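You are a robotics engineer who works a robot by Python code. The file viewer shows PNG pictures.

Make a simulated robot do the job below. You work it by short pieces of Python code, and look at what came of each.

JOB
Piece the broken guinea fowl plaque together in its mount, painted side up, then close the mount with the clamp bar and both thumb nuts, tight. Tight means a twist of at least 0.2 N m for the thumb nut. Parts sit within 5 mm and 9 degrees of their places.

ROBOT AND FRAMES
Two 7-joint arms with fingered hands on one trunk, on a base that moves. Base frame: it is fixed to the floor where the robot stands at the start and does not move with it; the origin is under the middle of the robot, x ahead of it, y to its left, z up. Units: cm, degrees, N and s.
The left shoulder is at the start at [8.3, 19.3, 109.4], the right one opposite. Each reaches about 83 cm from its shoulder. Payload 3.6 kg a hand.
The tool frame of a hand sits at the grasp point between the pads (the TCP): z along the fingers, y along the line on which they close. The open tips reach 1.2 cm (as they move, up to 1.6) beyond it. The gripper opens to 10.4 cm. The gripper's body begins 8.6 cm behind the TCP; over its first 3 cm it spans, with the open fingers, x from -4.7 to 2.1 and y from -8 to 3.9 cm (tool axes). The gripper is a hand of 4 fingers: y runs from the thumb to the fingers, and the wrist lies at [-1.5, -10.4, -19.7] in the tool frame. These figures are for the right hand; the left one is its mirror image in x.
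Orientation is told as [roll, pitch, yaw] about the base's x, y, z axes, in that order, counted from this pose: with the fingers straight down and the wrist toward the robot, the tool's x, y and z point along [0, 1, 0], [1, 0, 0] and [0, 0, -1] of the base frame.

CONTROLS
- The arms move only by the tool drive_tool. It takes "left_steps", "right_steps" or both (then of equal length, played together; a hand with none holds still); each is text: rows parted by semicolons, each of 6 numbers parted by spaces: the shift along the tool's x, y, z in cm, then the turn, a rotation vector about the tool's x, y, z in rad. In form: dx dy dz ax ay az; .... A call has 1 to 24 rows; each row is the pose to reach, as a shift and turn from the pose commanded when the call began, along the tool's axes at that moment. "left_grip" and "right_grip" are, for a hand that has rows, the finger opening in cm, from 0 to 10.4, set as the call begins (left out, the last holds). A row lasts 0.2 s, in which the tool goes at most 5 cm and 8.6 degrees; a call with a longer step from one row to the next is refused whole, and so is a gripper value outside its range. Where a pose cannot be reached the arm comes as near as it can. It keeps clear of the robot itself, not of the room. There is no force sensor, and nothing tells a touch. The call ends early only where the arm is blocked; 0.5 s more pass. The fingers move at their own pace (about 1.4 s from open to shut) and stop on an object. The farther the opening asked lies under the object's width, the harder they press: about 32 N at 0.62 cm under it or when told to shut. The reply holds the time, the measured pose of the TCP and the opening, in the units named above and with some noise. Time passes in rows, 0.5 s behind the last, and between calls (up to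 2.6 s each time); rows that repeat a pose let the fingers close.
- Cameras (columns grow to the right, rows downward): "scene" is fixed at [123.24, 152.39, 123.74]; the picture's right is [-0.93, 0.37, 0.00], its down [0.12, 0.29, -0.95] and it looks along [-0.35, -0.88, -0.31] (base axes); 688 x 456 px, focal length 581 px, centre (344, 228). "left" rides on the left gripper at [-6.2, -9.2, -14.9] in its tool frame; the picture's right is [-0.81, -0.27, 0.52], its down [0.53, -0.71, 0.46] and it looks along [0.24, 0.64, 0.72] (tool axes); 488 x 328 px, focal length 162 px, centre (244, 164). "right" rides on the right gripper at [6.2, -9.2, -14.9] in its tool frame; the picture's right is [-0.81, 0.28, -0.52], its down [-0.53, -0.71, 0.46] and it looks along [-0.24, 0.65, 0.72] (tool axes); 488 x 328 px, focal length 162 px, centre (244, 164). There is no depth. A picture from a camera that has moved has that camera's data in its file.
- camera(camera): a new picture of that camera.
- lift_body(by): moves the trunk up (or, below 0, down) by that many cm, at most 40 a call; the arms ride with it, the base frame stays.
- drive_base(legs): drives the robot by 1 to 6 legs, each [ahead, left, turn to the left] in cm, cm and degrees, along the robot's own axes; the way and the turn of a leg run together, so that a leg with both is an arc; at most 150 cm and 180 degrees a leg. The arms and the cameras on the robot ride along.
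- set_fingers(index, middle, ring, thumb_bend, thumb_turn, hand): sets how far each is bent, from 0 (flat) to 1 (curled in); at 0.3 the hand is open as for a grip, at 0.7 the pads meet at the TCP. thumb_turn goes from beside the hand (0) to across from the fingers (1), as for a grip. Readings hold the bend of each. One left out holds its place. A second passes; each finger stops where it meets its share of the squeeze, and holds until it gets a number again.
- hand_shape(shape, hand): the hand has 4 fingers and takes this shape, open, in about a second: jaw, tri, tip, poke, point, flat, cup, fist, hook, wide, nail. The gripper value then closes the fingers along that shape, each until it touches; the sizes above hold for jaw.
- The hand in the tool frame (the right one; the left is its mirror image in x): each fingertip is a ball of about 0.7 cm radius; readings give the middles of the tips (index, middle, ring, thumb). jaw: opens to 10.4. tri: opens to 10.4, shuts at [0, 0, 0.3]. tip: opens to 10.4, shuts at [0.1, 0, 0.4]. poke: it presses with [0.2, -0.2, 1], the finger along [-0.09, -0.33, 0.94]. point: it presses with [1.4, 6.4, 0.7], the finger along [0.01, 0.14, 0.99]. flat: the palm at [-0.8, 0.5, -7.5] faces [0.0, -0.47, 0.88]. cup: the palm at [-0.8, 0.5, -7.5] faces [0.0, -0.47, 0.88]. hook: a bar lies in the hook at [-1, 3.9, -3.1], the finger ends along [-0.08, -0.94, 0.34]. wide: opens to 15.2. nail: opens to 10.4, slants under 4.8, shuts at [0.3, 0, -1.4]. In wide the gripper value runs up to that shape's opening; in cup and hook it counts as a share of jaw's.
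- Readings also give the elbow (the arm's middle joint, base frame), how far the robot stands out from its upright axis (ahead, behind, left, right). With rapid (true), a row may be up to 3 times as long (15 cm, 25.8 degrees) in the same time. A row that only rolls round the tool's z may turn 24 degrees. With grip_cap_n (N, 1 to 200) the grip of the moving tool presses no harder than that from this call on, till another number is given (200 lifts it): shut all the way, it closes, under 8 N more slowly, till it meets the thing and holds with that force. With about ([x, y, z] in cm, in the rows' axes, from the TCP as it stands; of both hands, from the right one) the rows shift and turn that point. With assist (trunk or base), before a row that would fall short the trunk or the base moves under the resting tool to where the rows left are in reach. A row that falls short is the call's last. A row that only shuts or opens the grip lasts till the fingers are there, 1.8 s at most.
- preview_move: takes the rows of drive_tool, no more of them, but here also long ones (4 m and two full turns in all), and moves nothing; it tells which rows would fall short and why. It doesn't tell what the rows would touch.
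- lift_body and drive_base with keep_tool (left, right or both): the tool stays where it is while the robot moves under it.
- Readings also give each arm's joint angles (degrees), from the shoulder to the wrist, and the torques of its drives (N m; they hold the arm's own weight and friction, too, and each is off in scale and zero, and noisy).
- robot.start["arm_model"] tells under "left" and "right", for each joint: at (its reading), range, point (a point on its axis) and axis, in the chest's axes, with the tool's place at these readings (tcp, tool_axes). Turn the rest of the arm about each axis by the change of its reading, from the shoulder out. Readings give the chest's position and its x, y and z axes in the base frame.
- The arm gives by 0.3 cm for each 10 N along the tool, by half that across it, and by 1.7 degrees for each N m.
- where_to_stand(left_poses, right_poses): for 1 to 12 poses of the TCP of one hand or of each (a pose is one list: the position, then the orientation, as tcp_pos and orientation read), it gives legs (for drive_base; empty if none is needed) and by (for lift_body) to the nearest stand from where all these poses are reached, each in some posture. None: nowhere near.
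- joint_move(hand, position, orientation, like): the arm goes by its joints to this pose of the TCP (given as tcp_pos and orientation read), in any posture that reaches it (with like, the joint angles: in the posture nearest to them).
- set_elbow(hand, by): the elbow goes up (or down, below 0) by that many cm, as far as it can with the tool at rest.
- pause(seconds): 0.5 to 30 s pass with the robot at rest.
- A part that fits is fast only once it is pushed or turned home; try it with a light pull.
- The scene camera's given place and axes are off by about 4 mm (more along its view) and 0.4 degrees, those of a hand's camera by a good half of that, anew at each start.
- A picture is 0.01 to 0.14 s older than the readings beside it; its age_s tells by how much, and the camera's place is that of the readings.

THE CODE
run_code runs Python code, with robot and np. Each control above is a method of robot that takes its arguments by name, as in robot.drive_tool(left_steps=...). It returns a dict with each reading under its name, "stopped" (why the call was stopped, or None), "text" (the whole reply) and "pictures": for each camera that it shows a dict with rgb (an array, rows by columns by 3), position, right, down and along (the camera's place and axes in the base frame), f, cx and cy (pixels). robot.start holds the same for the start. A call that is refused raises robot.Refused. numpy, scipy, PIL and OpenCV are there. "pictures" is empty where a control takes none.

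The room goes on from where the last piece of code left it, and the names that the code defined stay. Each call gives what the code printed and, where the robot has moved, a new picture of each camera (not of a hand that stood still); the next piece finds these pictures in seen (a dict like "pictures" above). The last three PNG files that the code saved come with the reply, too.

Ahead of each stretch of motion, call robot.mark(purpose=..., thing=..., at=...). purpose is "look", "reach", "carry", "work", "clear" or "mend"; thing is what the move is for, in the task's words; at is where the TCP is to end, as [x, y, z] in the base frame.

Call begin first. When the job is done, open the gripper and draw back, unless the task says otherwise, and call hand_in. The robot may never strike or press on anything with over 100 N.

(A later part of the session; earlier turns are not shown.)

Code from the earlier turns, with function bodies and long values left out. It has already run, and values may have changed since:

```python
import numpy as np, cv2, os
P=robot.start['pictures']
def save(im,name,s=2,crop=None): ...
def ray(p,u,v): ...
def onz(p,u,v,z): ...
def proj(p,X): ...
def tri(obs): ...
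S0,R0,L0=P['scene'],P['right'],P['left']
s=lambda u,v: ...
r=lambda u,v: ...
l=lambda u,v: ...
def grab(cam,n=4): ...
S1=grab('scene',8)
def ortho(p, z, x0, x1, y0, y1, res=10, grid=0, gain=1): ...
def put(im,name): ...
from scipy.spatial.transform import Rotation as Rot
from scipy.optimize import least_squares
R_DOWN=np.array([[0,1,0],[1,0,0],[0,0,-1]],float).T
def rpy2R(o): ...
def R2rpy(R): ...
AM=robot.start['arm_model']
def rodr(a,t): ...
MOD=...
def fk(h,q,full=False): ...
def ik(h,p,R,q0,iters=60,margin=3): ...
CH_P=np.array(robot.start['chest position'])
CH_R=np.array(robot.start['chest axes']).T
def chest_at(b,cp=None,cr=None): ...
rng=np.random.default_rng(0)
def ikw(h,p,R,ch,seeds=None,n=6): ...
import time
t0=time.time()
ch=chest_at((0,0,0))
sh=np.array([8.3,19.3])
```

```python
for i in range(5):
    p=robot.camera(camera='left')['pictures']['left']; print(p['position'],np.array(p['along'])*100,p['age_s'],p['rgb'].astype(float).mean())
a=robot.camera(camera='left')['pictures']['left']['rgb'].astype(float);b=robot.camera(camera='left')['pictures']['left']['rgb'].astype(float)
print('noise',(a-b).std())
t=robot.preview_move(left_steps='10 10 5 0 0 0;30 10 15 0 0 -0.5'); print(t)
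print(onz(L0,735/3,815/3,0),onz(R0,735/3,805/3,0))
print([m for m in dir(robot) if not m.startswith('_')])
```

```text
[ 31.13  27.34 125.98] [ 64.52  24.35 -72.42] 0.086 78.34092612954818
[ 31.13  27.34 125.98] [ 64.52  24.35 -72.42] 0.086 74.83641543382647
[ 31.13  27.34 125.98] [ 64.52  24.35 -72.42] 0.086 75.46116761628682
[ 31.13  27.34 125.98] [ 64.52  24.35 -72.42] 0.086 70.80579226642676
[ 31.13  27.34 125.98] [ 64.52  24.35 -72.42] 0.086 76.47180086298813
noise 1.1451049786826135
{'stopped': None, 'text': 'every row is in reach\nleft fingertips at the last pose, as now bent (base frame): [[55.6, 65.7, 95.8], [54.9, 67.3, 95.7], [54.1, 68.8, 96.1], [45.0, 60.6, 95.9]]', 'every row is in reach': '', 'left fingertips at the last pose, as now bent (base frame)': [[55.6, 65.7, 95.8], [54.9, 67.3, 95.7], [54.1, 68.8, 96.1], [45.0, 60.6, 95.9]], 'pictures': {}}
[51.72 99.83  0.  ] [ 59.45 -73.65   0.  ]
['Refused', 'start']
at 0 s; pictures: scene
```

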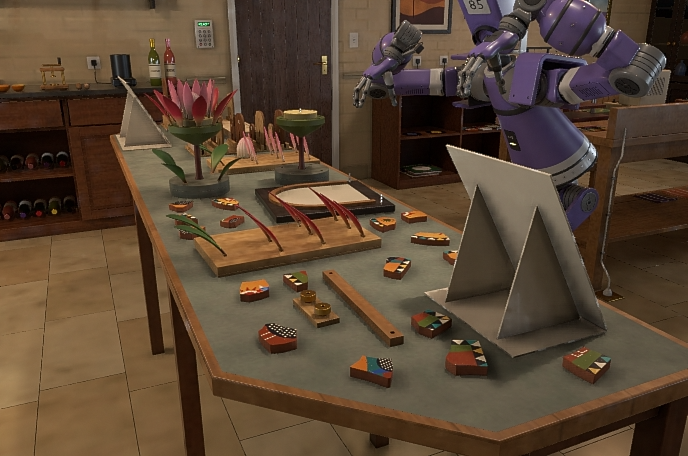

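```python
ST={'last':robot.start}
def upd(t):
    if 'left_tcp_pos' in t or 'right_tcp_pos' in t:
        d=dict(ST['last']); d.update({k:v for k,v in t.items()}); ST['last']=d
    return t
def meas(h):
    t=ST['last']; return np.array(t[h+'_tcp_pos'],float),rpy2R(t[h+'_orientation'])
CMD={h:meas(h) for h in('left','right')}
def chest_now():
    t=ST['last']; return np.array(t['chest position']),np.array(t['chest axes']).T
def P_(x,y,z,yaw=0,roll=0,pitch=0): return (np.array([x,y,z],float),rpy2R([roll,pitch,yaw]))
def dense_path(start,wps,blend=3.0):
    pts=[start]+list(wps); D=[]
    for (p0,R0_),(p1,R1_) in zip(pts[:-1],pts[1:]):
        rv=Rot.from_matrix(R1_@R0_.T).as_rotvec()
        L=max(np.linalg.norm(p1-p0),np.degrees(np.linalg.norm(rv))*0.56,1e-3)
        n=max(2,int(np.ceil(L/0.1)))
        for k in range(n): D.append((p0+(p1-p0)*k/n,Rot.from_rotvec(rv*k/n).as_matrix()@R0_))
    D.append(pts[-1])
    Pn=np.array([d[0] for d in D]);Q=Rot.from_matrix(np.array([d[1] for d in D])).as_quat()
    for i in range(1,len(Q)):
        if Q[i]@Q[i-1]<0: Q[i]*=-1
    w=int(blend/0.1)
    if w>0:
        A=np.c_[Pn,Q];C=np.r_[np.zeros((1,7)),np.cumsum(A,0)];B=A.copy()
        for i in range(len(A)):
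            k=min(w,i,len(A)-1-i); B[i]=(C[i+k+1]-C[i-k])/(2*k+1)
        Pn=B[:,:3];Q=B[:,3:]/np.linalg.norm(B[:,3:],axis=1)[:,None]
    return Pn,Q
def timed(Pn,Q,v=4.6,w=8.0,v0=1.6,v1=1.2,acc=1.6,n=None):
    ds=np.maximum(np.linalg.norm(np.diff(Pn,axis=0),axis=1),np.degrees((Rot.from_quat(Q[1:])*Rot.from_quat(Q[:-1]).inv()).magnitude())*v/w)+1e-9
    s=np.r_[0,np.cumsum(ds)];sm=(s[1:]+s[:-1])/2
    vel=np.minimum(v,np.minimum(np.sqrt(min(v0,v)**2+2*acc*sm),np.sqrt(min(v1,v)**2+2*acc*0.6*(s[-1]-sm))))
    T=np.r_[0,np.cumsum(ds/vel)]
    N=max(1,int(np.ceil(T[-1]-1e-6)))
    if n: N=max(N,n)
    idx=np.interp(np.arange(1,N+1)/N*T[-1],T,np.arange(len(T)))
    out=[]
    for f in idx:
        i=min(int(f),len(T)-2);a=f-i
        q=Q[i]*(1-a)+Q[i+1]*a
        out.append((Pn[i]*(1-a)+Pn[i+1]*a,Rot.from_quat(q).as_matrix()))
    return out
def plan(h,wps,blend=3.0,start=None,**kw):
    return timed(*dense_path(start or CMD[h],wps,blend),**kw)
def rows_txt(base,poses):
    p0,R0_=base
    return ';'.join(' '.join('%.4f'%x for x in np.r_[R0_.T@(p-p0),Rot.from_matrix(R0_.T@R).as_rotvec()]) for p,R in poses)
def brief(t,hs=('left','right')):
    t=ST['last']
    for h in hs:
        print(h,t[h+'_tcp_pos'],t[h+'_orientation'],'open',t[h+'_opening'],'elbow',t[h+'_elbow'],'q',t[h+'_joint angles'],'err',np.round(meas(h)[0]-CMD[h][0],2))
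    print('t',t['time'],'base',t['robot x, y, heading'],'chest',t['chest position'],'stopped',t['stopped'])
PIC={}
LOG=[]
def run(left=None,right=None,lg=None,rg=None,quiet=False,**kw):
    seq={h:list(x) for h,x in(('left',left),('right',right)) if x}
    N=max(len(x) for x in seq.values())
    for h in seq: seq[h]+= [seq[h][-1]]*(N-len(seq[h]))
    nc=int(np.ceil(N/24)); cs=int(np.ceil(N/nc))
    for c in range(nc):
        a=dict(kw)
        for h in seq:
            part=seq[h][c*cs:(c+1)*cs]; a[h+'_steps']=rows_txt(CMD[h],part)
            g=lg if h=='left' else rg
            if g is not None and c==0: a[h+'_grip']=g
        t=upd(robot.drive_tool(**a))
        for h in seq: CMD[h]=seq[h][c*cs:(c+1)*cs][-1]
        PIC.update(t['pictures']); LOG.append(t)
        if t['stopped']:
            print('STOPPED',t['text'])
            for h in seq: CMD[h]=meas(h)
            raise RuntimeError('stopped')
    if not quiet: brief(t,list(seq))
    return t
def preview(h,poses):
    step=int(np.ceil(len(poses)/24)); ps=poses[::-1][::step][::-1]
    return robot.preview_move(**{h+'_steps':rows_txt(CMD[h],ps)})['text']
def base_to(x,y,hd=0,via=(),**kw):
    b=np.array(ST['last']['robot x, y, heading'],float);legs=[]
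    for (X,Y,H) in list(via)+[(x,y,hd)]:
        dth=np.radians(H-b[2]); a=np.radians(b[2])
        d=np.array([[np.cos(a),np.sin(a)],[-np.sin(a),np.cos(a)]])@(np.array([X,Y])-b[:2])
        if abs(dth)>1e-4:
            V=np.array([[np.sin(dth),-(1-np.cos(dth))],[1-np.cos(dth),np.sin(dth)]])/dth
            d=np.linalg.solve(V,d)
        legs.append([float(d[0]),float(d[1]),float(H-b[2])]); b=np.array([X,Y,H],float)
    t=upd(robot.drive_base(legs=legs,**kw)); PIC.update(t['pictures']); LOG.append(t)
    for h in CMD: CMD[h]=meas(h)
    brief(t); return t
CAMT={'left':(np.array([-6.2,-9.2,-14.9]),),'right':(np.array([6.2,-9.2,-14.9]),)}
for h in('left','right'):
    p,R=meas(h);c=P[h]
    CAMT[h]=(R.T@(c['position']-p),R.T@np.array([c['right'],c['down'],c['along']]).T); print(h,CAMT[h])
def campose(h,pose):
    p,R=pose;C=R@CAMT[h][1]
    return dict(position=p+R@CAMT[h][0],right=C[:,0],down=C[:,1],along=C[:,2],f=161.6,cx=244.,cy=164.)
card=np.array([[56.2,93.5,80.5],[57,69.4,80.5],[72,70,106.7],[71,94,106.7]])
for pose in [P_(47,90,99,30,0,-25),P_(48,93,99,30,0,-30),P_(49,95,99,25,0,-30),P_(50,93,102,35,0,-25),P_(49,92,101,40,10,-20)]:
    c=campose('left',pose); print(c['position'],proj(c,card).round().tolist(), ikw('left',*pose,chest_at((26,34,0)),[MOD['left']['at']]))
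```

```text
left (array([ -6.18,  -9.08, -14.82]), array([[-0.81,  0.53,  0.25],
       [-0.27, -0.71,  0.64],
       [ 0.52,  0.46,  0.72]]))
right (array([  6.07,  -9.19, -15.01]), array([[-0.81, -0.53, -0.24],
       [ 0.28, -0.71,  0.64],
       [-0.52,  0.46,  0.73]]))
[ 37.54  77.4  108.59] [[302.0, 220.0], [508.0, 212.0], [417.0, -41.0], [253.0, 82.0]] (array([  16.91,   32.22,   99.09,  132.62,   66.18, -102.62,   -8.4 ]), np.float64(7.120144804243398e-05))
[ 37.86  80.01 107.29] [[321.0, 233.0], [606.0, 231.0], [458.0, -60.0], [268.0, 84.0]] (array([ 21.55,  31.76,  97.49, 127.54,  63.59, -97.96, -15.2 ]), np.float64(0.013008887737153842))
[ 37.77  82.94 107.29] [[329.0, 238.0], [621.0, 219.0], [451.0, -56.0], [267.0, 85.0]] (array([ 24.57,  35.42,  96.24, 119.59,  65.03, -99.19, -21.57]), np.float64(0.018579027167231664))
[ 41.67  79.62 111.59] [[325.0, 243.0], [622.0, 283.0], [530.0, -72.0], [277.0, 88.0]] (array([  17.41,   40.65,   92.78,  128.51,   57.96, -100.93,   -1.35]), np.float64(0.00010740273052154324))
[ 44.49  76.91 110.6 ] [[333.0, 215.0], [688.0, 257.0], [668.0, -312.0], [272.0, 58.0]] (array([   5.51,   41.7 ,   90.14,  136.72,   48.63, -101.7 ,    8.65]), np.float64(0.009235751856861596))
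at 0 s; pictures: none, as the robot has not moved
```

```python
nrm=np.cross(card[1]-card[0],card[3]-card[0]);nrm/=np.linalg.norm(nrm); nrm*=np.sign(-nrm[0])
res=[]
for k in range(120000):
    x=np.array([rng.uniform(40,58),rng.uniform(70,105),rng.uniform(92,118),rng.uniform(-10,50),rng.uniform(-25,25),rng.uniform(-45,5)])
    pose=P_(*x);c=campose('left',pose);uv=proj(c,card)
    if ((card-c['position'])@c['along']).min()<5: continue
    if uv[:,0].max()>480 or uv[:,1].min()<8 or uv[:,1].max()>320: continue
    if uv[0,0]<280 or uv[3,0]<255: continue
    tips=pose[0]+(pose[1]@np.array([[0,6.7,1],[3.5,6.7,1],[0,-6.7,1]]).T).T
    if ((tips-card[0])@nrm).min()<5: continue
    e=np.linalg.norm(uv-np.roll(uv,1,0),axis=1)/np.array([30.7,24,30.7,24])
    res.append((e.min(),cv2.contourArea(uv.astype(np.float32)),x,uv))
res.sort(key=lambda a:-a[0])
for a in res[:8]:
    q,e=ikw('left',*P_(*a[2]),chest_at((26,34,0)),[MOD['left']['at']],0)
    print(round(a[0],2),a[1]//1,a[2],a[3].round().tolist(),q.round(),round(e,2))
```

```text
5.79 27907.0 [ 57.52  99.24 105.56   8.92 -20.75 -24.27] [[322.0, 307.0], [477.0, 274.0], [407.0, 94.0], [270.0, 137.0]] [  43.   65.   77.   70.   75. -109.  -27.] 0.0
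5.68 27655.0 [ 55.25  96.93 101.99  13.49 -24.51 -25.91] [[296.0, 292.0], [456.0, 271.0], [395.0, 87.0], [258.0, 122.0]] [  38.   55.   85.   82.   76. -110.  -23.] 0.0
5.56 25325.0 [ 56.61  98.82 104.64   9.46 -24.73 -25.52] [[310.0, 305.0], [457.0, 275.0], [395.0, 102.0], [265.0, 135.0]] [  41.   64.   80.   69.   78. -110.  -27.] 0.0
5.47 24749.0 [ 52.63  99.85  97.98   8.34 -21.35 -27.26] [[311.0, 256.0], [459.0, 219.0], [385.0, 55.0], [259.0, 96.0]] [  32.   56.   90.   70.   77. -111.  -38.] 0.0
5.47 29468.0 [ 52.56  99.16  98.8   12.36 -17.22 -18.94] [[308.0, 244.0], [465.0, 214.0], [414.0, 24.0], [261.0, 83.0]] [  25.   56.   88.   80.   75. -108.  -28.] 0.01
5.45 24734.0 [ 56.37 100.28 103.41   2.01 -17.87 -26.12] [[330.0, 288.0], [468.0, 236.0], [384.0, 77.0], [262.0, 125.0]] [  40.   66.   79.   62.   78. -110.  -38.] 0.01
5.44 25477.0 [ 54.8   99.6  102.61  10.67 -21.68 -21.89] [[311.0, 276.0], [458.0, 248.0], [405.0, 74.0], [268.0, 115.0]] [  35.   63.   84.   71.   76. -110.  -28.] 0.0
5.4 28261.0 [ 51.83 100.46  98.82   8.89 -14.13 -20.75] [[319.0, 238.0], [473.0, 196.0], [404.0, 17.0], [261.0, 83.0]] [  25.   58.   90.   76.   76. -108.  -35.] 0.0
at 0 s; pictures: none, as the robot has not moved
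```

```python
tgt=P_(53,97,102,12,-15,-22)
print(proj(campose('left',tgt),card).round().tolist())
B=np.array([24,38,0])
rel=(tgt[0]-[B[0],B[1],0],tgt[1])
pl=plan('left',[rel]); print(len(pl),preview('left',pl))
robot.mark(purpose='look',thing='picture card of the guinea fowl plaque',at=[53,97,102])
run(left=pl)
base_to(24,38,0)
```

```text
[[306.0, 262.0], [463.0, 232.0], [397.0, 51.0], [255.0, 109.0]]
9 every row is in reach
left fingertips at the last pose, as now bent (base frame): [[34.4, 59.5, 104.0], [34.3, 61.1, 103.5], [34.1, 62.8, 103.5], [23.7, 57.8, 99.6]]
left [29.05, 59.01, 101.86] [-14.8, -22.3, 12.0] open 10.35 elbow [3.9, 45.14, 92.43] q [18.0, 50.9, 87.4, 99.8, 83.8, -100.3, -14.5] err [ 0.05  0.01 -0.14]
t 2.3 base [0.19, 0.14, -0.2] chest [6.55, -0.04, 110.48] stopped None
left [53.32, 96.54, 101.72] [-14.7, -22.1, 11.5] open 10.35 elbow [28.05, 83.21, 92.82] q [17.9, 50.9, 87.4, 100.0, 83.7, -100.4, -14.4] err [0. 0. 0.]
right [70.45, 26.55, 103.88] [0.0, 0.0, -0.5] open 10.38 elbow [57.63, 0.77, 108.45] q [116.5, 38.0, -51.3, 126.4, -113.7, 114.8, -108.5] err [0. 0. 0.]
t 6.3 base [23.81, 37.87, -0.6] chest [30.28, 37.61, 110.49] stopped None
at 6 s; pictures: scene, right, left
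```

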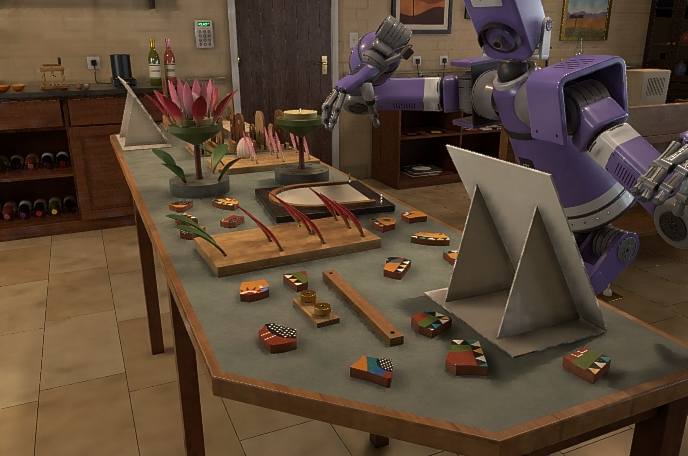

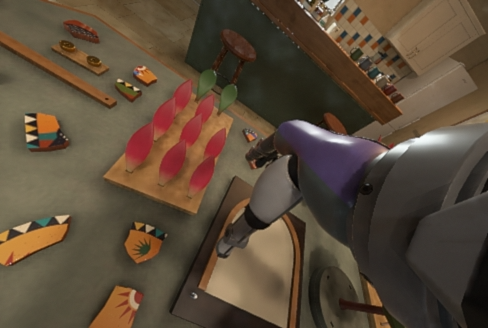

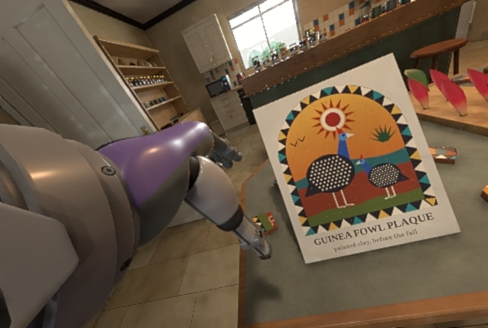

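```python
import pickle
L1=grab('left',10);R1=grab('right',10);S2=grab('scene',6)
save(L1['rgb'],'l1.png',5,(240,40,488,280))
put(ortho(R1,81.5,48,115,10,100,15,10,1.4),'o3.png')
```

```text
at 6 s; pictures: l1.png, o3.png
```

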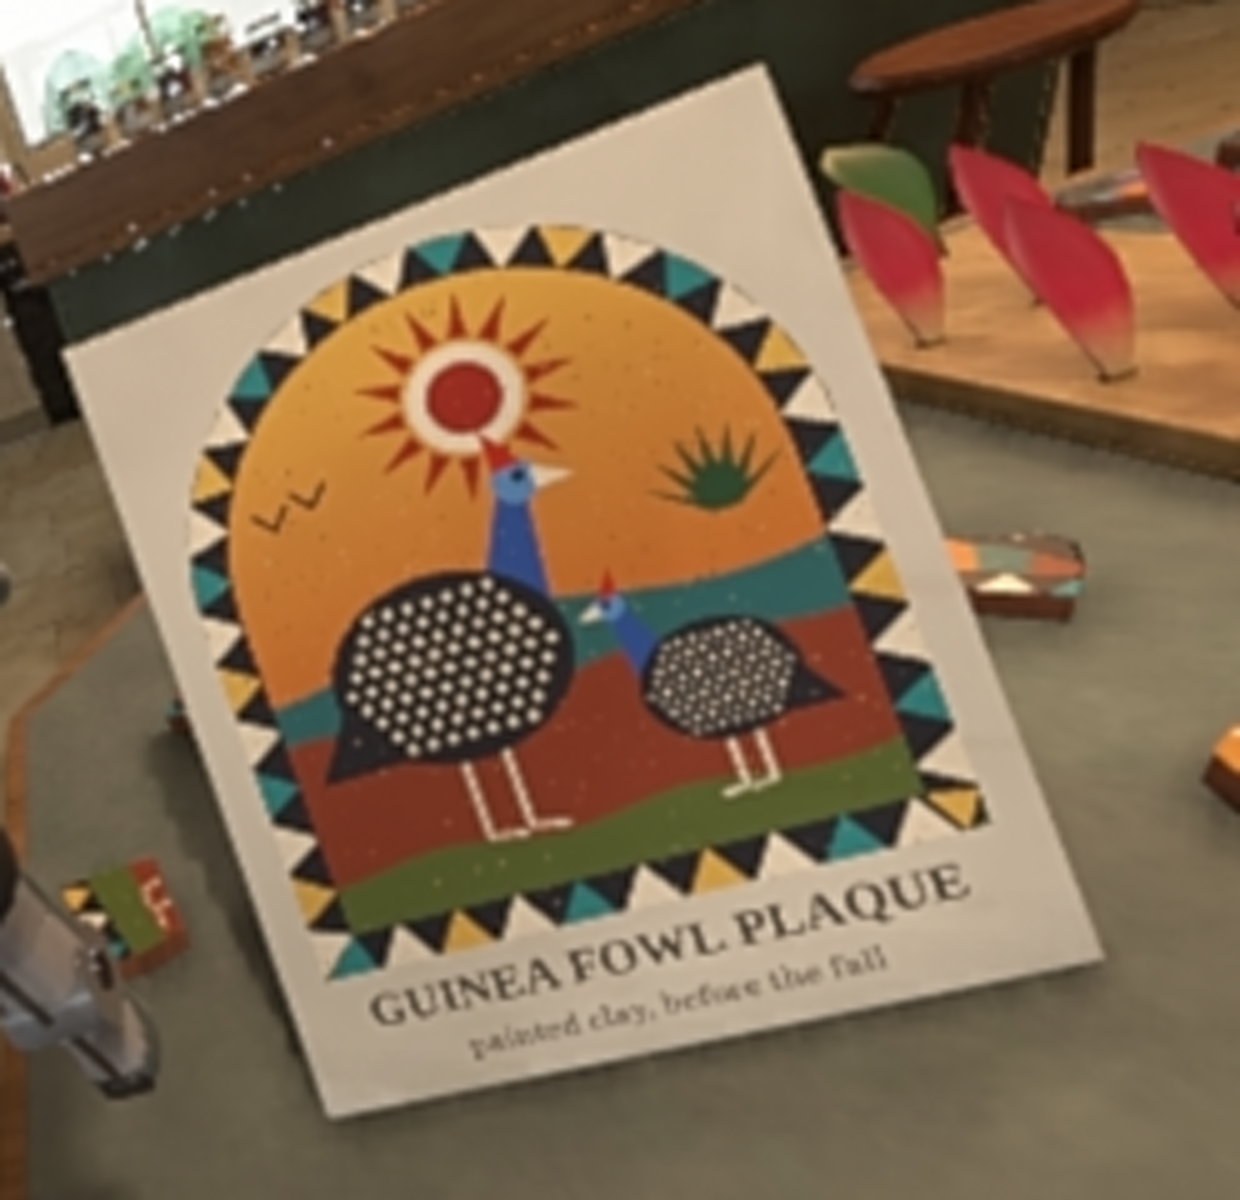

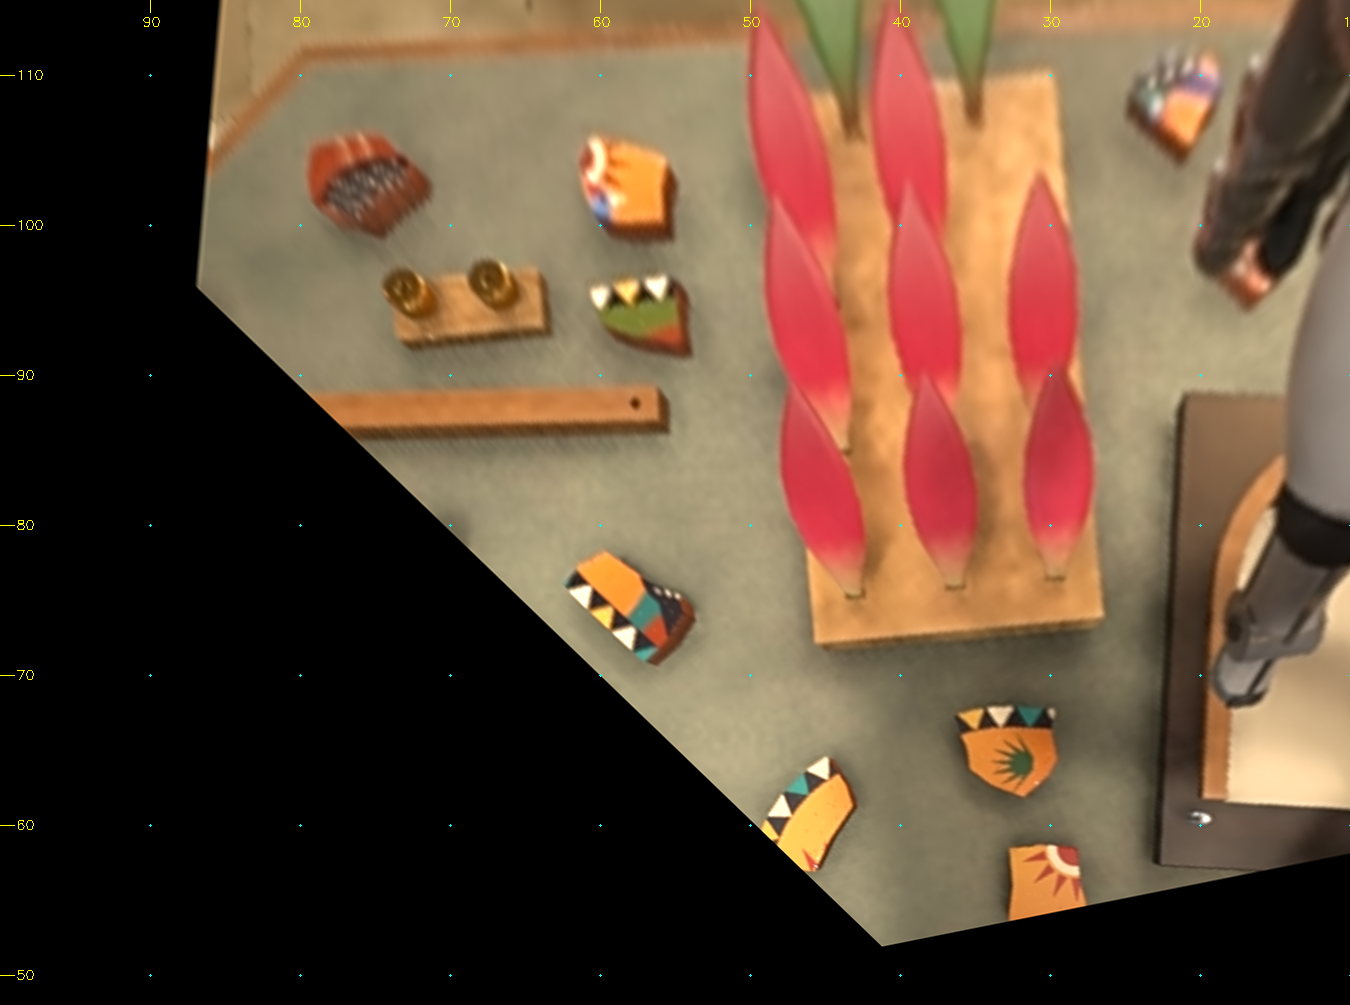

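```python
cu=np.array([[330,1118],[1105,958],[763,62],[63,352]])/5+[240,40]
def f(x):
    R=Rot.from_rotvec(x[:3]).as_matrix();W=np.array([[0,0,0],[24,0,0],[24,x[6],0],[0,x[6],0]])@R.T+x[3:6]
    return (proj(L1,W)-cu).ravel()
ex=(card[1]-card[0]);ex/=np.linalg.norm(ex);ey=np.cross(nrm,ex)
x0=np.r_[Rot.from_matrix(np.array([ex,ey,nrm]).T).as_rotvec(),card[0],30]
sol=least_squares(f,x0);print(sol.x,sol.fun)
CR=Rot.from_rotvec(sol.x[:3]).as_matrix();CO=sol.x[3:6];CHh=sol.x[6]
res_=40
us=np.arange(0,24,1/res_);vs=np.arange(CHh,0,-1/res_)
V,U=np.meshgrid(vs,us,indexing='ij')
uv=proj(L1,CO+U[...,None]*CR[:,0]+V[...,None]*CR[:,1]).astype(np.float32)-.5
CARD=np.clip(cv2.remap(L1['f32'],uv[...,0],uv[...,1],cv2.INTER_CUBIC)*1.2,0,255).astype(np.uint8)
put(CARD,'card.png');print(CARD.shape)
```

```text
[ 0.83 -0.8  -1.37 56.06 93.27 80.47 30.02] [ 0.02 -0.01  0.    0.01  0.01  0.01 -0.02 -0.01]
(1201, 960, 3)
at 6 s; pictures: card.png
```

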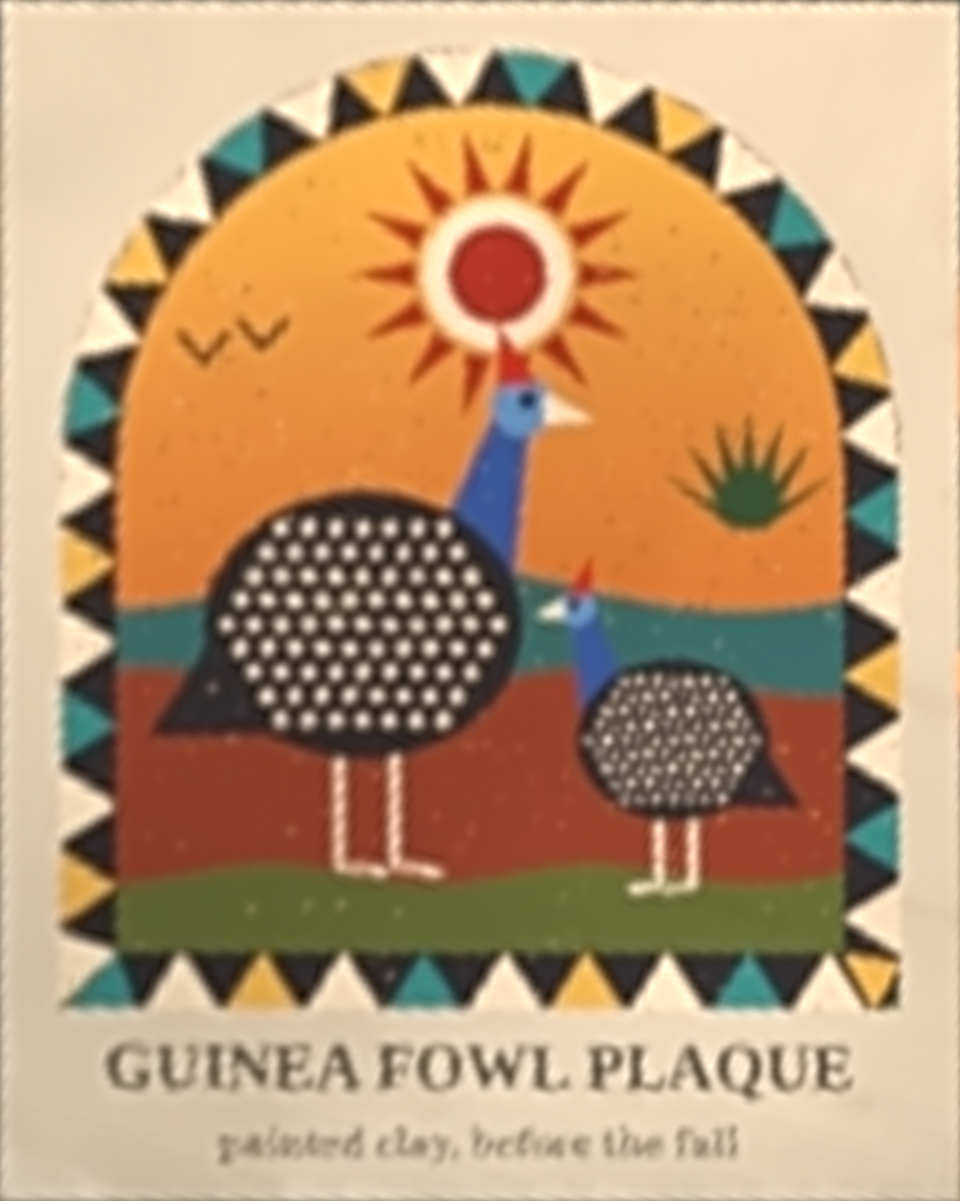

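```python
SH={'a':(55.5,30),'b':(65,33),'c':(60.5,46),'d':(62,58),'e':(74.5,58),'f':(94,57.5),'g':(103,58),'h':(103,76),'i':(94,90),'j':(80.5,91),'k':(80.5,81),'l':(66,99.5),
    'm':(108,21.5),'n':(108,11.5),'o':(107.5,-1),'p':(98,17),'q':(96.5,1)}
VIEWS={'S':S1,'R0':R0,'L0':L0,'R1':R1,'L1':L1}
def sheet(keys,views,res=22,half=5.5,z=81.5,gain=1.3):
    rows=[]
    for vn in views:
        v=VIEWS[vn];row=[]
        for k in keys:
            x,y=SH[k];im=ortho(v,z,x-half,x+half,y-half,y+half,res,0,gain)[:int(2*half*res),:int(2*half*res)].copy()
            cv2.putText(im,k+' '+vn,(3,14),0,.5,(255,255,0),1);row.append(im)
        rows.append(np.hstack(row))
    return np.vstack(rows)
put(sheet('abcdefg',['S','R0','L0','R1','L1']),'sh1.png')
put(sheet('hijkl',['S','R1','L1'],30),'sh2.png')
put(sheet('mnopq',['S','R0','L0','R1'],26),'sh3.png')
```

```text
at 6 s; pictures: sh1.png, sh2.png, sh3.png
```

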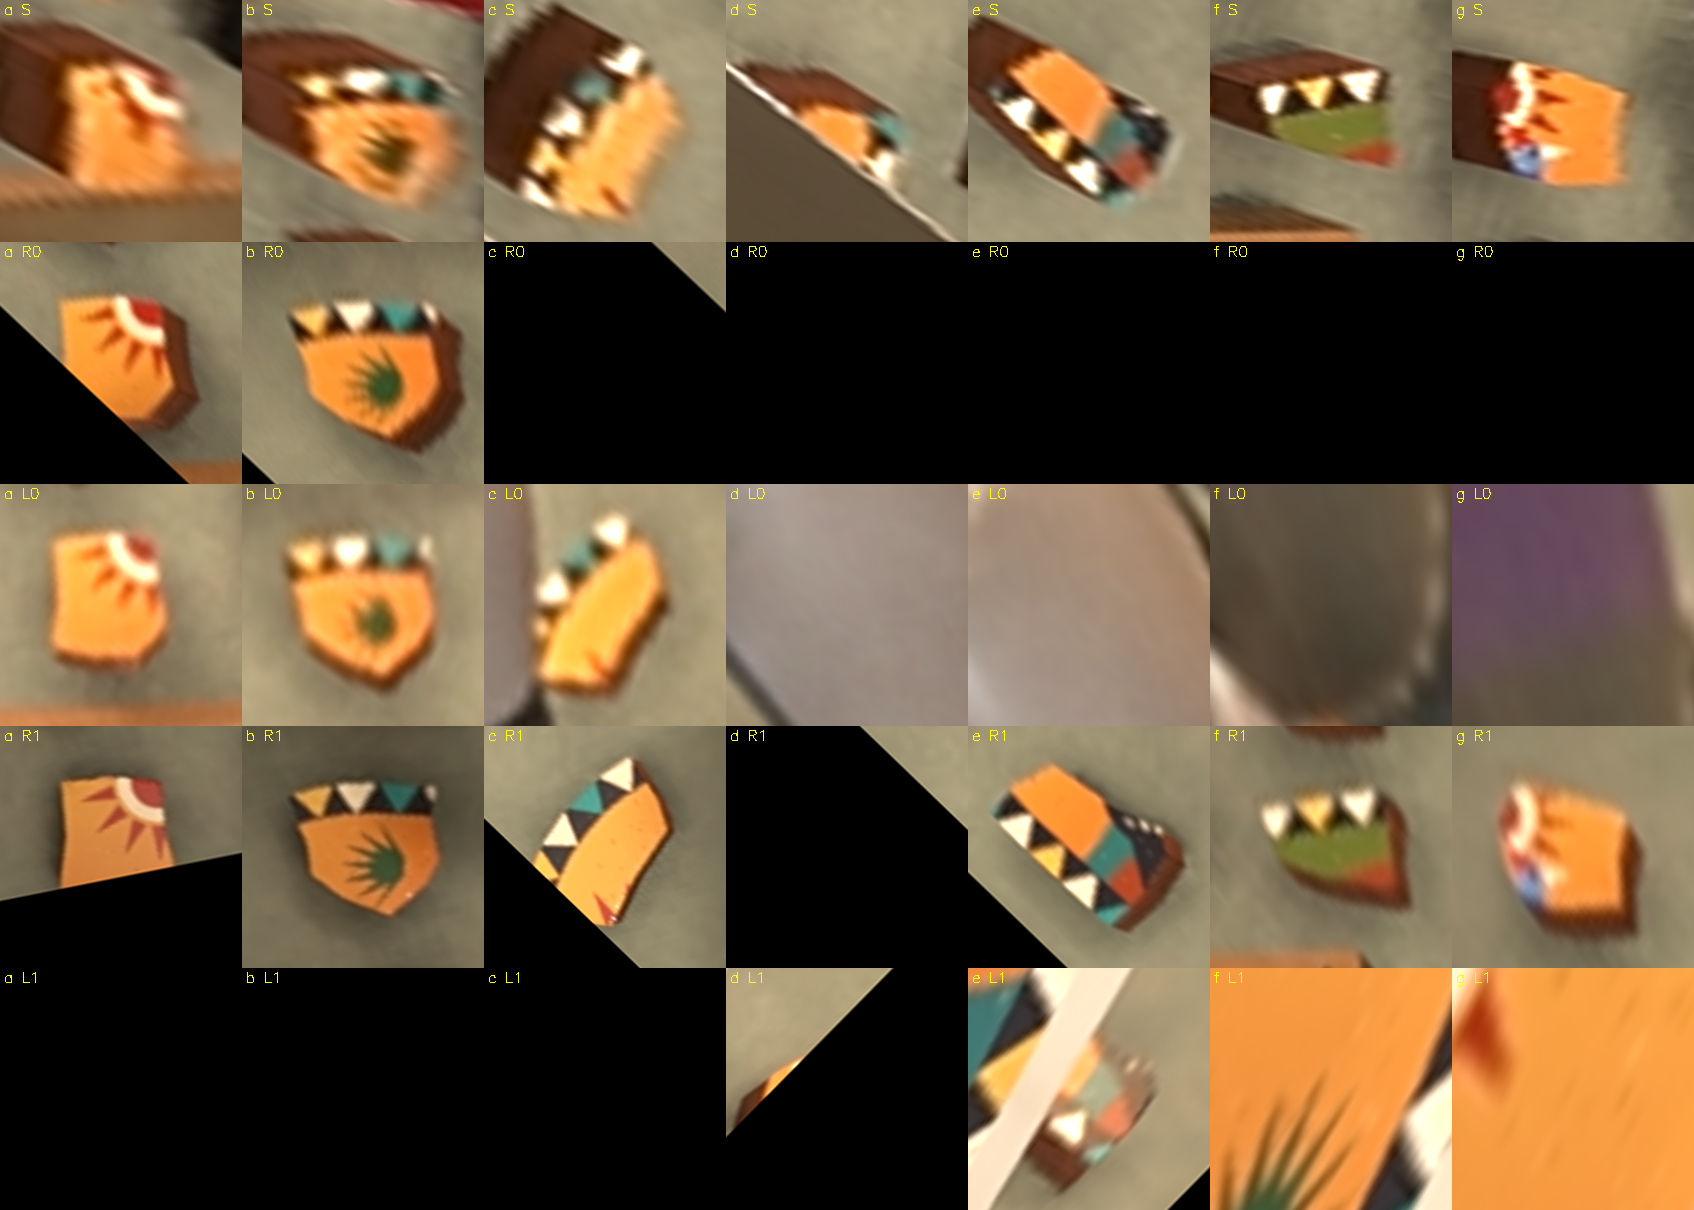

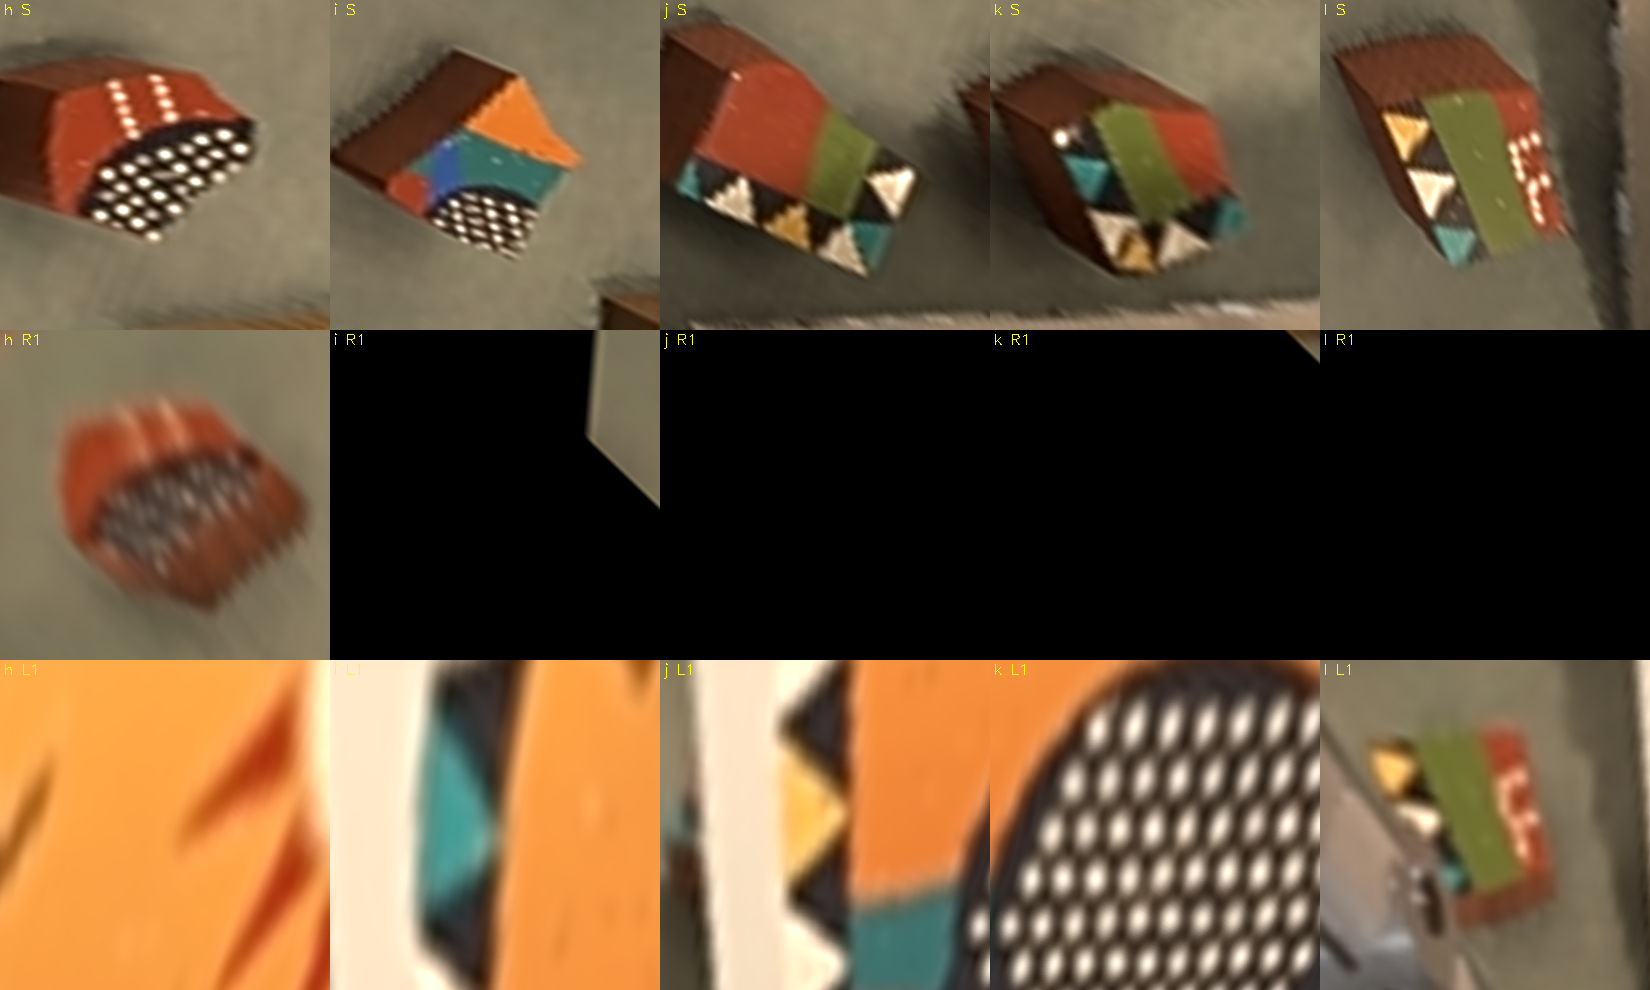

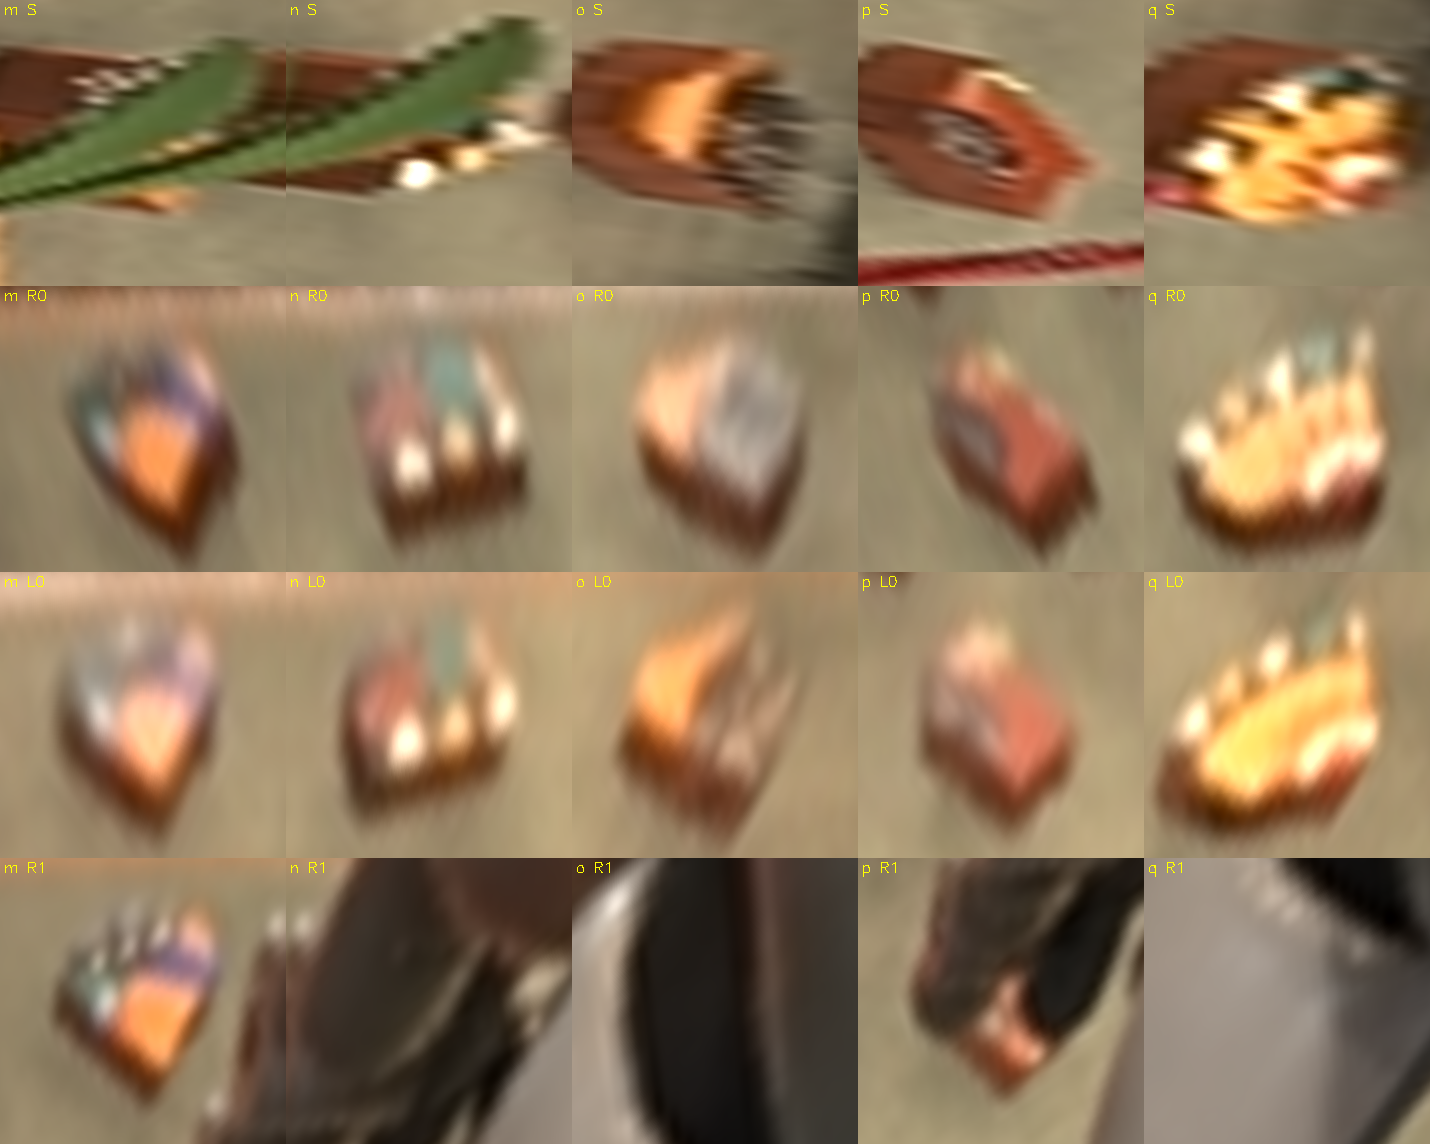

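```python
def sp(k,pts,org,res,half=5.5):
    x,y=SH[k];return np.array([[x+half-(r_-org[1])/res,y+half-(c-org[0])/res] for c,r_ in pts])
PW={ 'a':('L0',sp('a',[(55,538),(110,532),(157,535),(158,580),(167,618),(137,650),(95,656),(52,642),(58,590)],(0,484),22)),
'b':('R1',sp('b',[(290,793),(330,783),(436,783),(434,820),(439,870),(390,915),(312,872),(305,835)],(242,726),22)),
'c':('R1',sp('c',[(630,757),(668,825),(608,925),(590,922),(545,880),(535,860),(575,803)],(484,726),22)),
'e':('R1',sp('e',[(990,808),(1052,764),(1095,790),(1115,812),(1175,836),(1120,925)],(968,726),22)),
'f':('R1',sp('f',[(1260,805),(1378,790),(1392,880),(1345,877),(1285,860)],(1210,726),22)),
'g':('R1',sp('g',[(1518,782),(1570,797),(1622,812),(1620,905),(1540,908),(1510,875),(1498,820)],(1452,726),22)),
'h':('S',sp('h',[(52,105),(95,78),(198,72),(252,125),(250,160),(195,195),(155,240),(85,215),(52,205),(48,150)],(0,0),30)),
'i':('S',sp('i',[(520,75),(582,160),(545,200),(515,260),(430,215),(400,205),(387,180)],(330,0),30)),
'j':('S',sp('j',[(735,70),(780,62),(920,175),(870,275),(675,190),(715,125)],(660,0),30)),
'k':('S',sp('k',[(1050,130),(1120,100),(1205,108),(1248,230),(1125,278)],(990,0),30)),
'l':('S',sp('l',[(1380,105),(1530,88),(1565,235),(1450,265)],(1320,0),30)),
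'm':('R1',sp('m',[(55,990),(120,905),(205,915),(218,980),(160,1070)],(0,858),26)),
'n':('R0',sp('n',[(355,375),(480,335),(525,450),(390,500)],(286,286),26)),
'o':('R0',sp('o',[(640,400),(660,350),(740,335),(805,400),(760,500),(680,460)],(572,286),26)),
'p':('R0',sp('p',[(935,385),(975,340),(1080,450),(1025,515),(950,450)],(858,286),26)),
'q':('L0',sp('q',[(1175,720),(1260,645),(1365,610),(1378,735),(1330,780),(1240,795)],(1144,572),26))}
def rot2(t): t=np.radians(t); return np.array([[np.cos(t),-np.sin(t)],[np.sin(t),np.cos(t)]])
def pl2w(T,ab): return np.asarray(ab)@rot2(T[2]).T+np.asarray(T[:2])
def w2pl(T,xy): return (np.asarray(xy)-np.asarray(T[:2]))@rot2(T[2])
def cpx(ab): ab=np.asarray(ab); return np.stack([480-40*ab[...,1],1008-40*ab[...,0]],-1)
def src(v): return v['f32'] if 'f32' in v else v['rgb'].astype(np.float32)
def samp(im,uv):
    uv=np.asarray(uv,np.float32); sh=uv.shape[:-1]; u=uv.reshape(-1,2)
    n=len(u); m=int(np.ceil(n/1000))*1000; u=np.r_[u,np.zeros((m-n,2),np.float32)].reshape(-1,1000,2)
    o=cv2.remap(im,u[...,0].copy(),u[...,1].copy(),cv2.INTER_LINEAR)
    return o.reshape(m,-1)[:n].reshape(*sh,-1)
def inner_pts(poly,step=0.15,marg=0.15):
    lo=poly.min(0);hi=poly.max(0);c=(poly*100).astype(np.float32)
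    G=np.stack(np.meshgrid(np.arange(lo[0],hi[0],step),np.arange(lo[1],hi[1],step)),-1).reshape(-1,2)
    return np.array([g for g in G if cv2.pointPolygonTest(c,(float(g[0]*100),float(g[1]*100)),True)>marg*100])
CARDF=CARD.astype(np.float32)
CB={s_:cv2.GaussianBlur(CARDF,(0,0),s_) for s_ in(2,5,10,16)}
GUESS={'a':(16.3,2.3),'b':(13.5,-7.5),'c':(19.5,-6),'e':(10.5,8.3),'f':(1.8,-2.5),'g':(16.3,-2.7),'h':(6.5,2.5),'i':(10,-3.8),'j':(3,8.3),'k':(2.5,-8),'l':(2,3.3),'m':(12,0),'n':(8,-8.3),'o':(12,4.5),'p':(5.5,-3),'q':(21.3,1.2)}
def ncc_cost(A,B):
    # per-channel gain + common offset
    A=A-A.mean(0);B=B-B.mean(0)
    return 1-(A*B).sum()/np.sqrt((A*A).sum()*(B*B).sum()+1e-9)
from scipy.optimize import minimize
POSE={}
for k,(vn,poly) in PW.items():
    v=VIEWS[vn];G=inner_pts(poly,0.2,0.2);obs=samp(src(v),proj(v,np.c_[G,np.full(len(G),81.5)])-.5);c=G.mean(0)
    def cost(x,sg): 
        ab=(G-c)@rot2(x[2])+x[:2]; return ncc_cost(obs,samp(CB[sg],cpx(ab)))
    best=sorted([(cost(np.array([GUESS[k][0]+da,GUESS[k][1]+db,th]),16),GUESS[k][0]+da,GUESS[k][1]+db,th) for th in range(-180,180,10) for da in np.arange(-1.5,1.6,.5) for db in np.arange(-1.5,1.6,.5)])
    sg=10 if k in 'mnopq' else 2
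    rs=[minimize(cost,b[1:],args=(sg,),method='Nelder-Mead',options=dict(initial_simplex=np.array(b[1:])+np.r_[[[0,0,0]],np.diag([.3,.3,5])])) for b in best[:6]]
    r_=min(rs,key=lambda r:r.fun);x=r_.x
    POSE[k]=np.r_[c-rot2(x[2])@x[:2],x[2]]; print(k,c,x,round(r_.fun,3))
def mosaic(items,res=40):
    A,Bb=np.meshgrid((1008-np.arange(1060))/40,(480-np.arange(960))/40,indexing='ij');AB=np.stack([A,Bb],-1)
    out=(CARD[:1060]*0.35).astype(np.uint8)
    for k,v,T,poly in items:
        m=np.zeros(out.shape[:2],np.uint8);cv2.fillPoly(m,[cpx(poly).round().astype(np.int32)],1)
        W=pl2w(T,AB[m>0]);out[m>0]=np.clip(samp(src(v),proj(v,np.c_[W,np.full(len(W),81.5)])-.5)*1.3,0,255)
    for k,v,T,poly in items:
        cv2.polylines(out,[cpx(poly).round().astype(np.int32)],True,(0,255,255),1);cv2.putText(out,k,tuple(cpx(poly.mean(0)).astype(int).tolist()),0,1,(0,255,0),2)
    return out
put(mosaic([(k,VIEWS[vn],POSE[k],w2pl(POSE[k],poly)) for k,(vn,poly) in PW.items()]),'mos.png')
```

```text
a [56.06 30.63] [16.45  2.11 14.68] 0.089
b [65.36 32.63] [13.55 -7.89 86.87] 0.038
c [60.62 46.08] [19.18 -5.79 96.67] 0.012
e [74.89 58.15] [10.58  8.25 47.17] 0.012
f [94.59 57.39] [   1.59   -2.07 -169.38] 0.048
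g [102.94  58.5 ] [15.88 -2.81 20.5 ] 0.097
h [103.57  76.77] [   6.74    2.28 -160.26] 0.134
i [93.82 90.12] [  9.2   -4.3  -13.77] 0.084
j [80.37 91.82] [ 3.53  8.11 66.28] 0.077
k [80.  81.1] [  2.36  -7.73 -65.43] 0.112
l [65.8  99.69] [  2.23   3.29 -66.11] 0.042
m [108.9   21.42] [ 11.36  -0.95 -96.71] 0.162
n [108.5   11.18] [  7.98 -10.15 -68.44] 0.565
o [108.22  -1.29] [12.28  4.11 44.99] 0.237
p [97.96 16.99] [  4.9   -3.11 146.57] 0.325
q [96.72  0.88] [21.41  0.75 24.45] 0.178
at 6 s; pictures: mos.png
```

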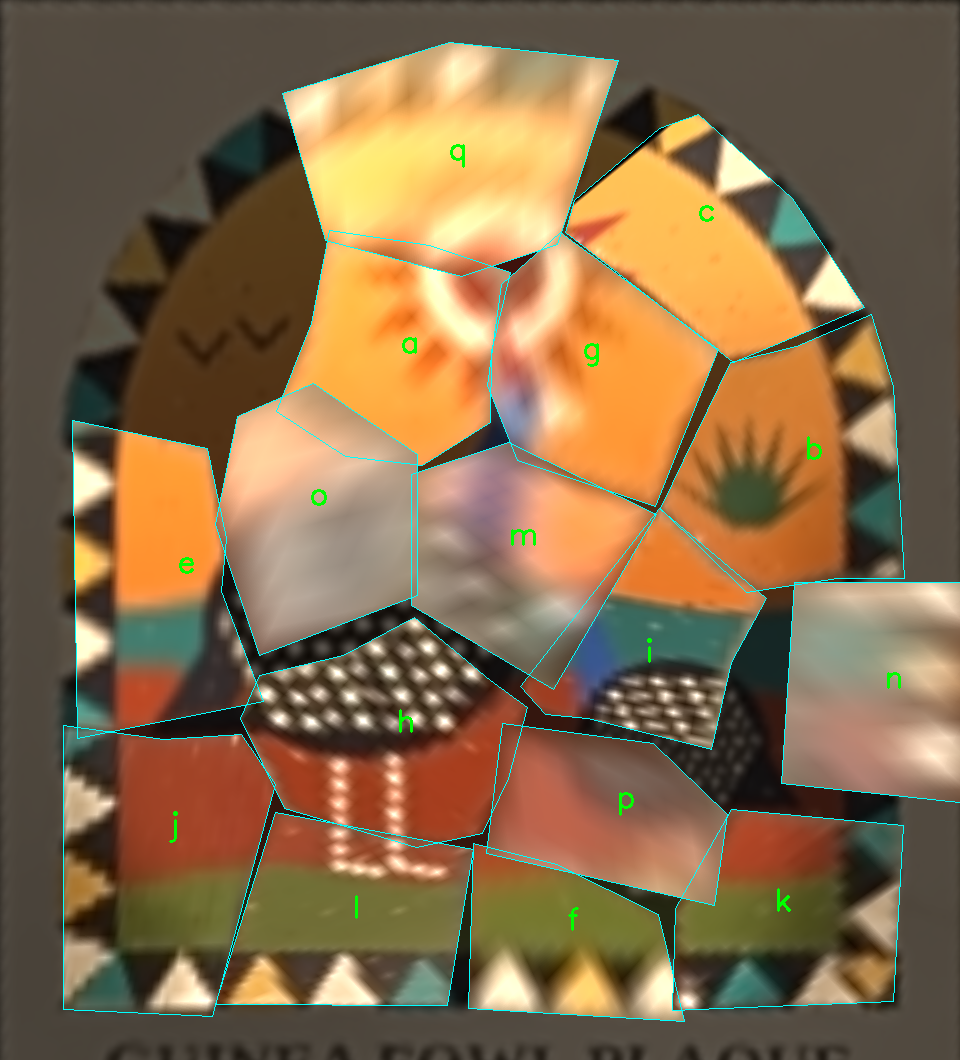

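```python
save(S2['rgb'],'s1.png',7,(135,65,345,245))
save(R0['rgb'],'r0.png',7,(200,15,350,200))
save(L0['rgb'],'l0.png',6,(230,0,488,180))
# does the controller follow a least-motion posture?
def track(h,poses,q0,ch):
    cp,cr=ch;q=np.array(q0,float);Q=[];E=[]
    for p,R in poses:
        q,e=ik(h,cr.T@(p-cp),cr.T@R,q,iters=25,margin=1);Q.append(q);E.append(e)
    return np.array(Q),np.array(E)
Q,E=track('left',pl,MOD['left']['at'],chest_at((0,0,0)));print(Q[-1],ST['last']['left_joint angles'])
```

```text
[  35.82   50.64   83.89   99.51   73.8  -112.55  -16.49] [17.9, 50.9, 87.4, 100.0, 83.7, -100.4, -14.4]
at 6 s; pictures: s1.png, r0.png, l0.png
```

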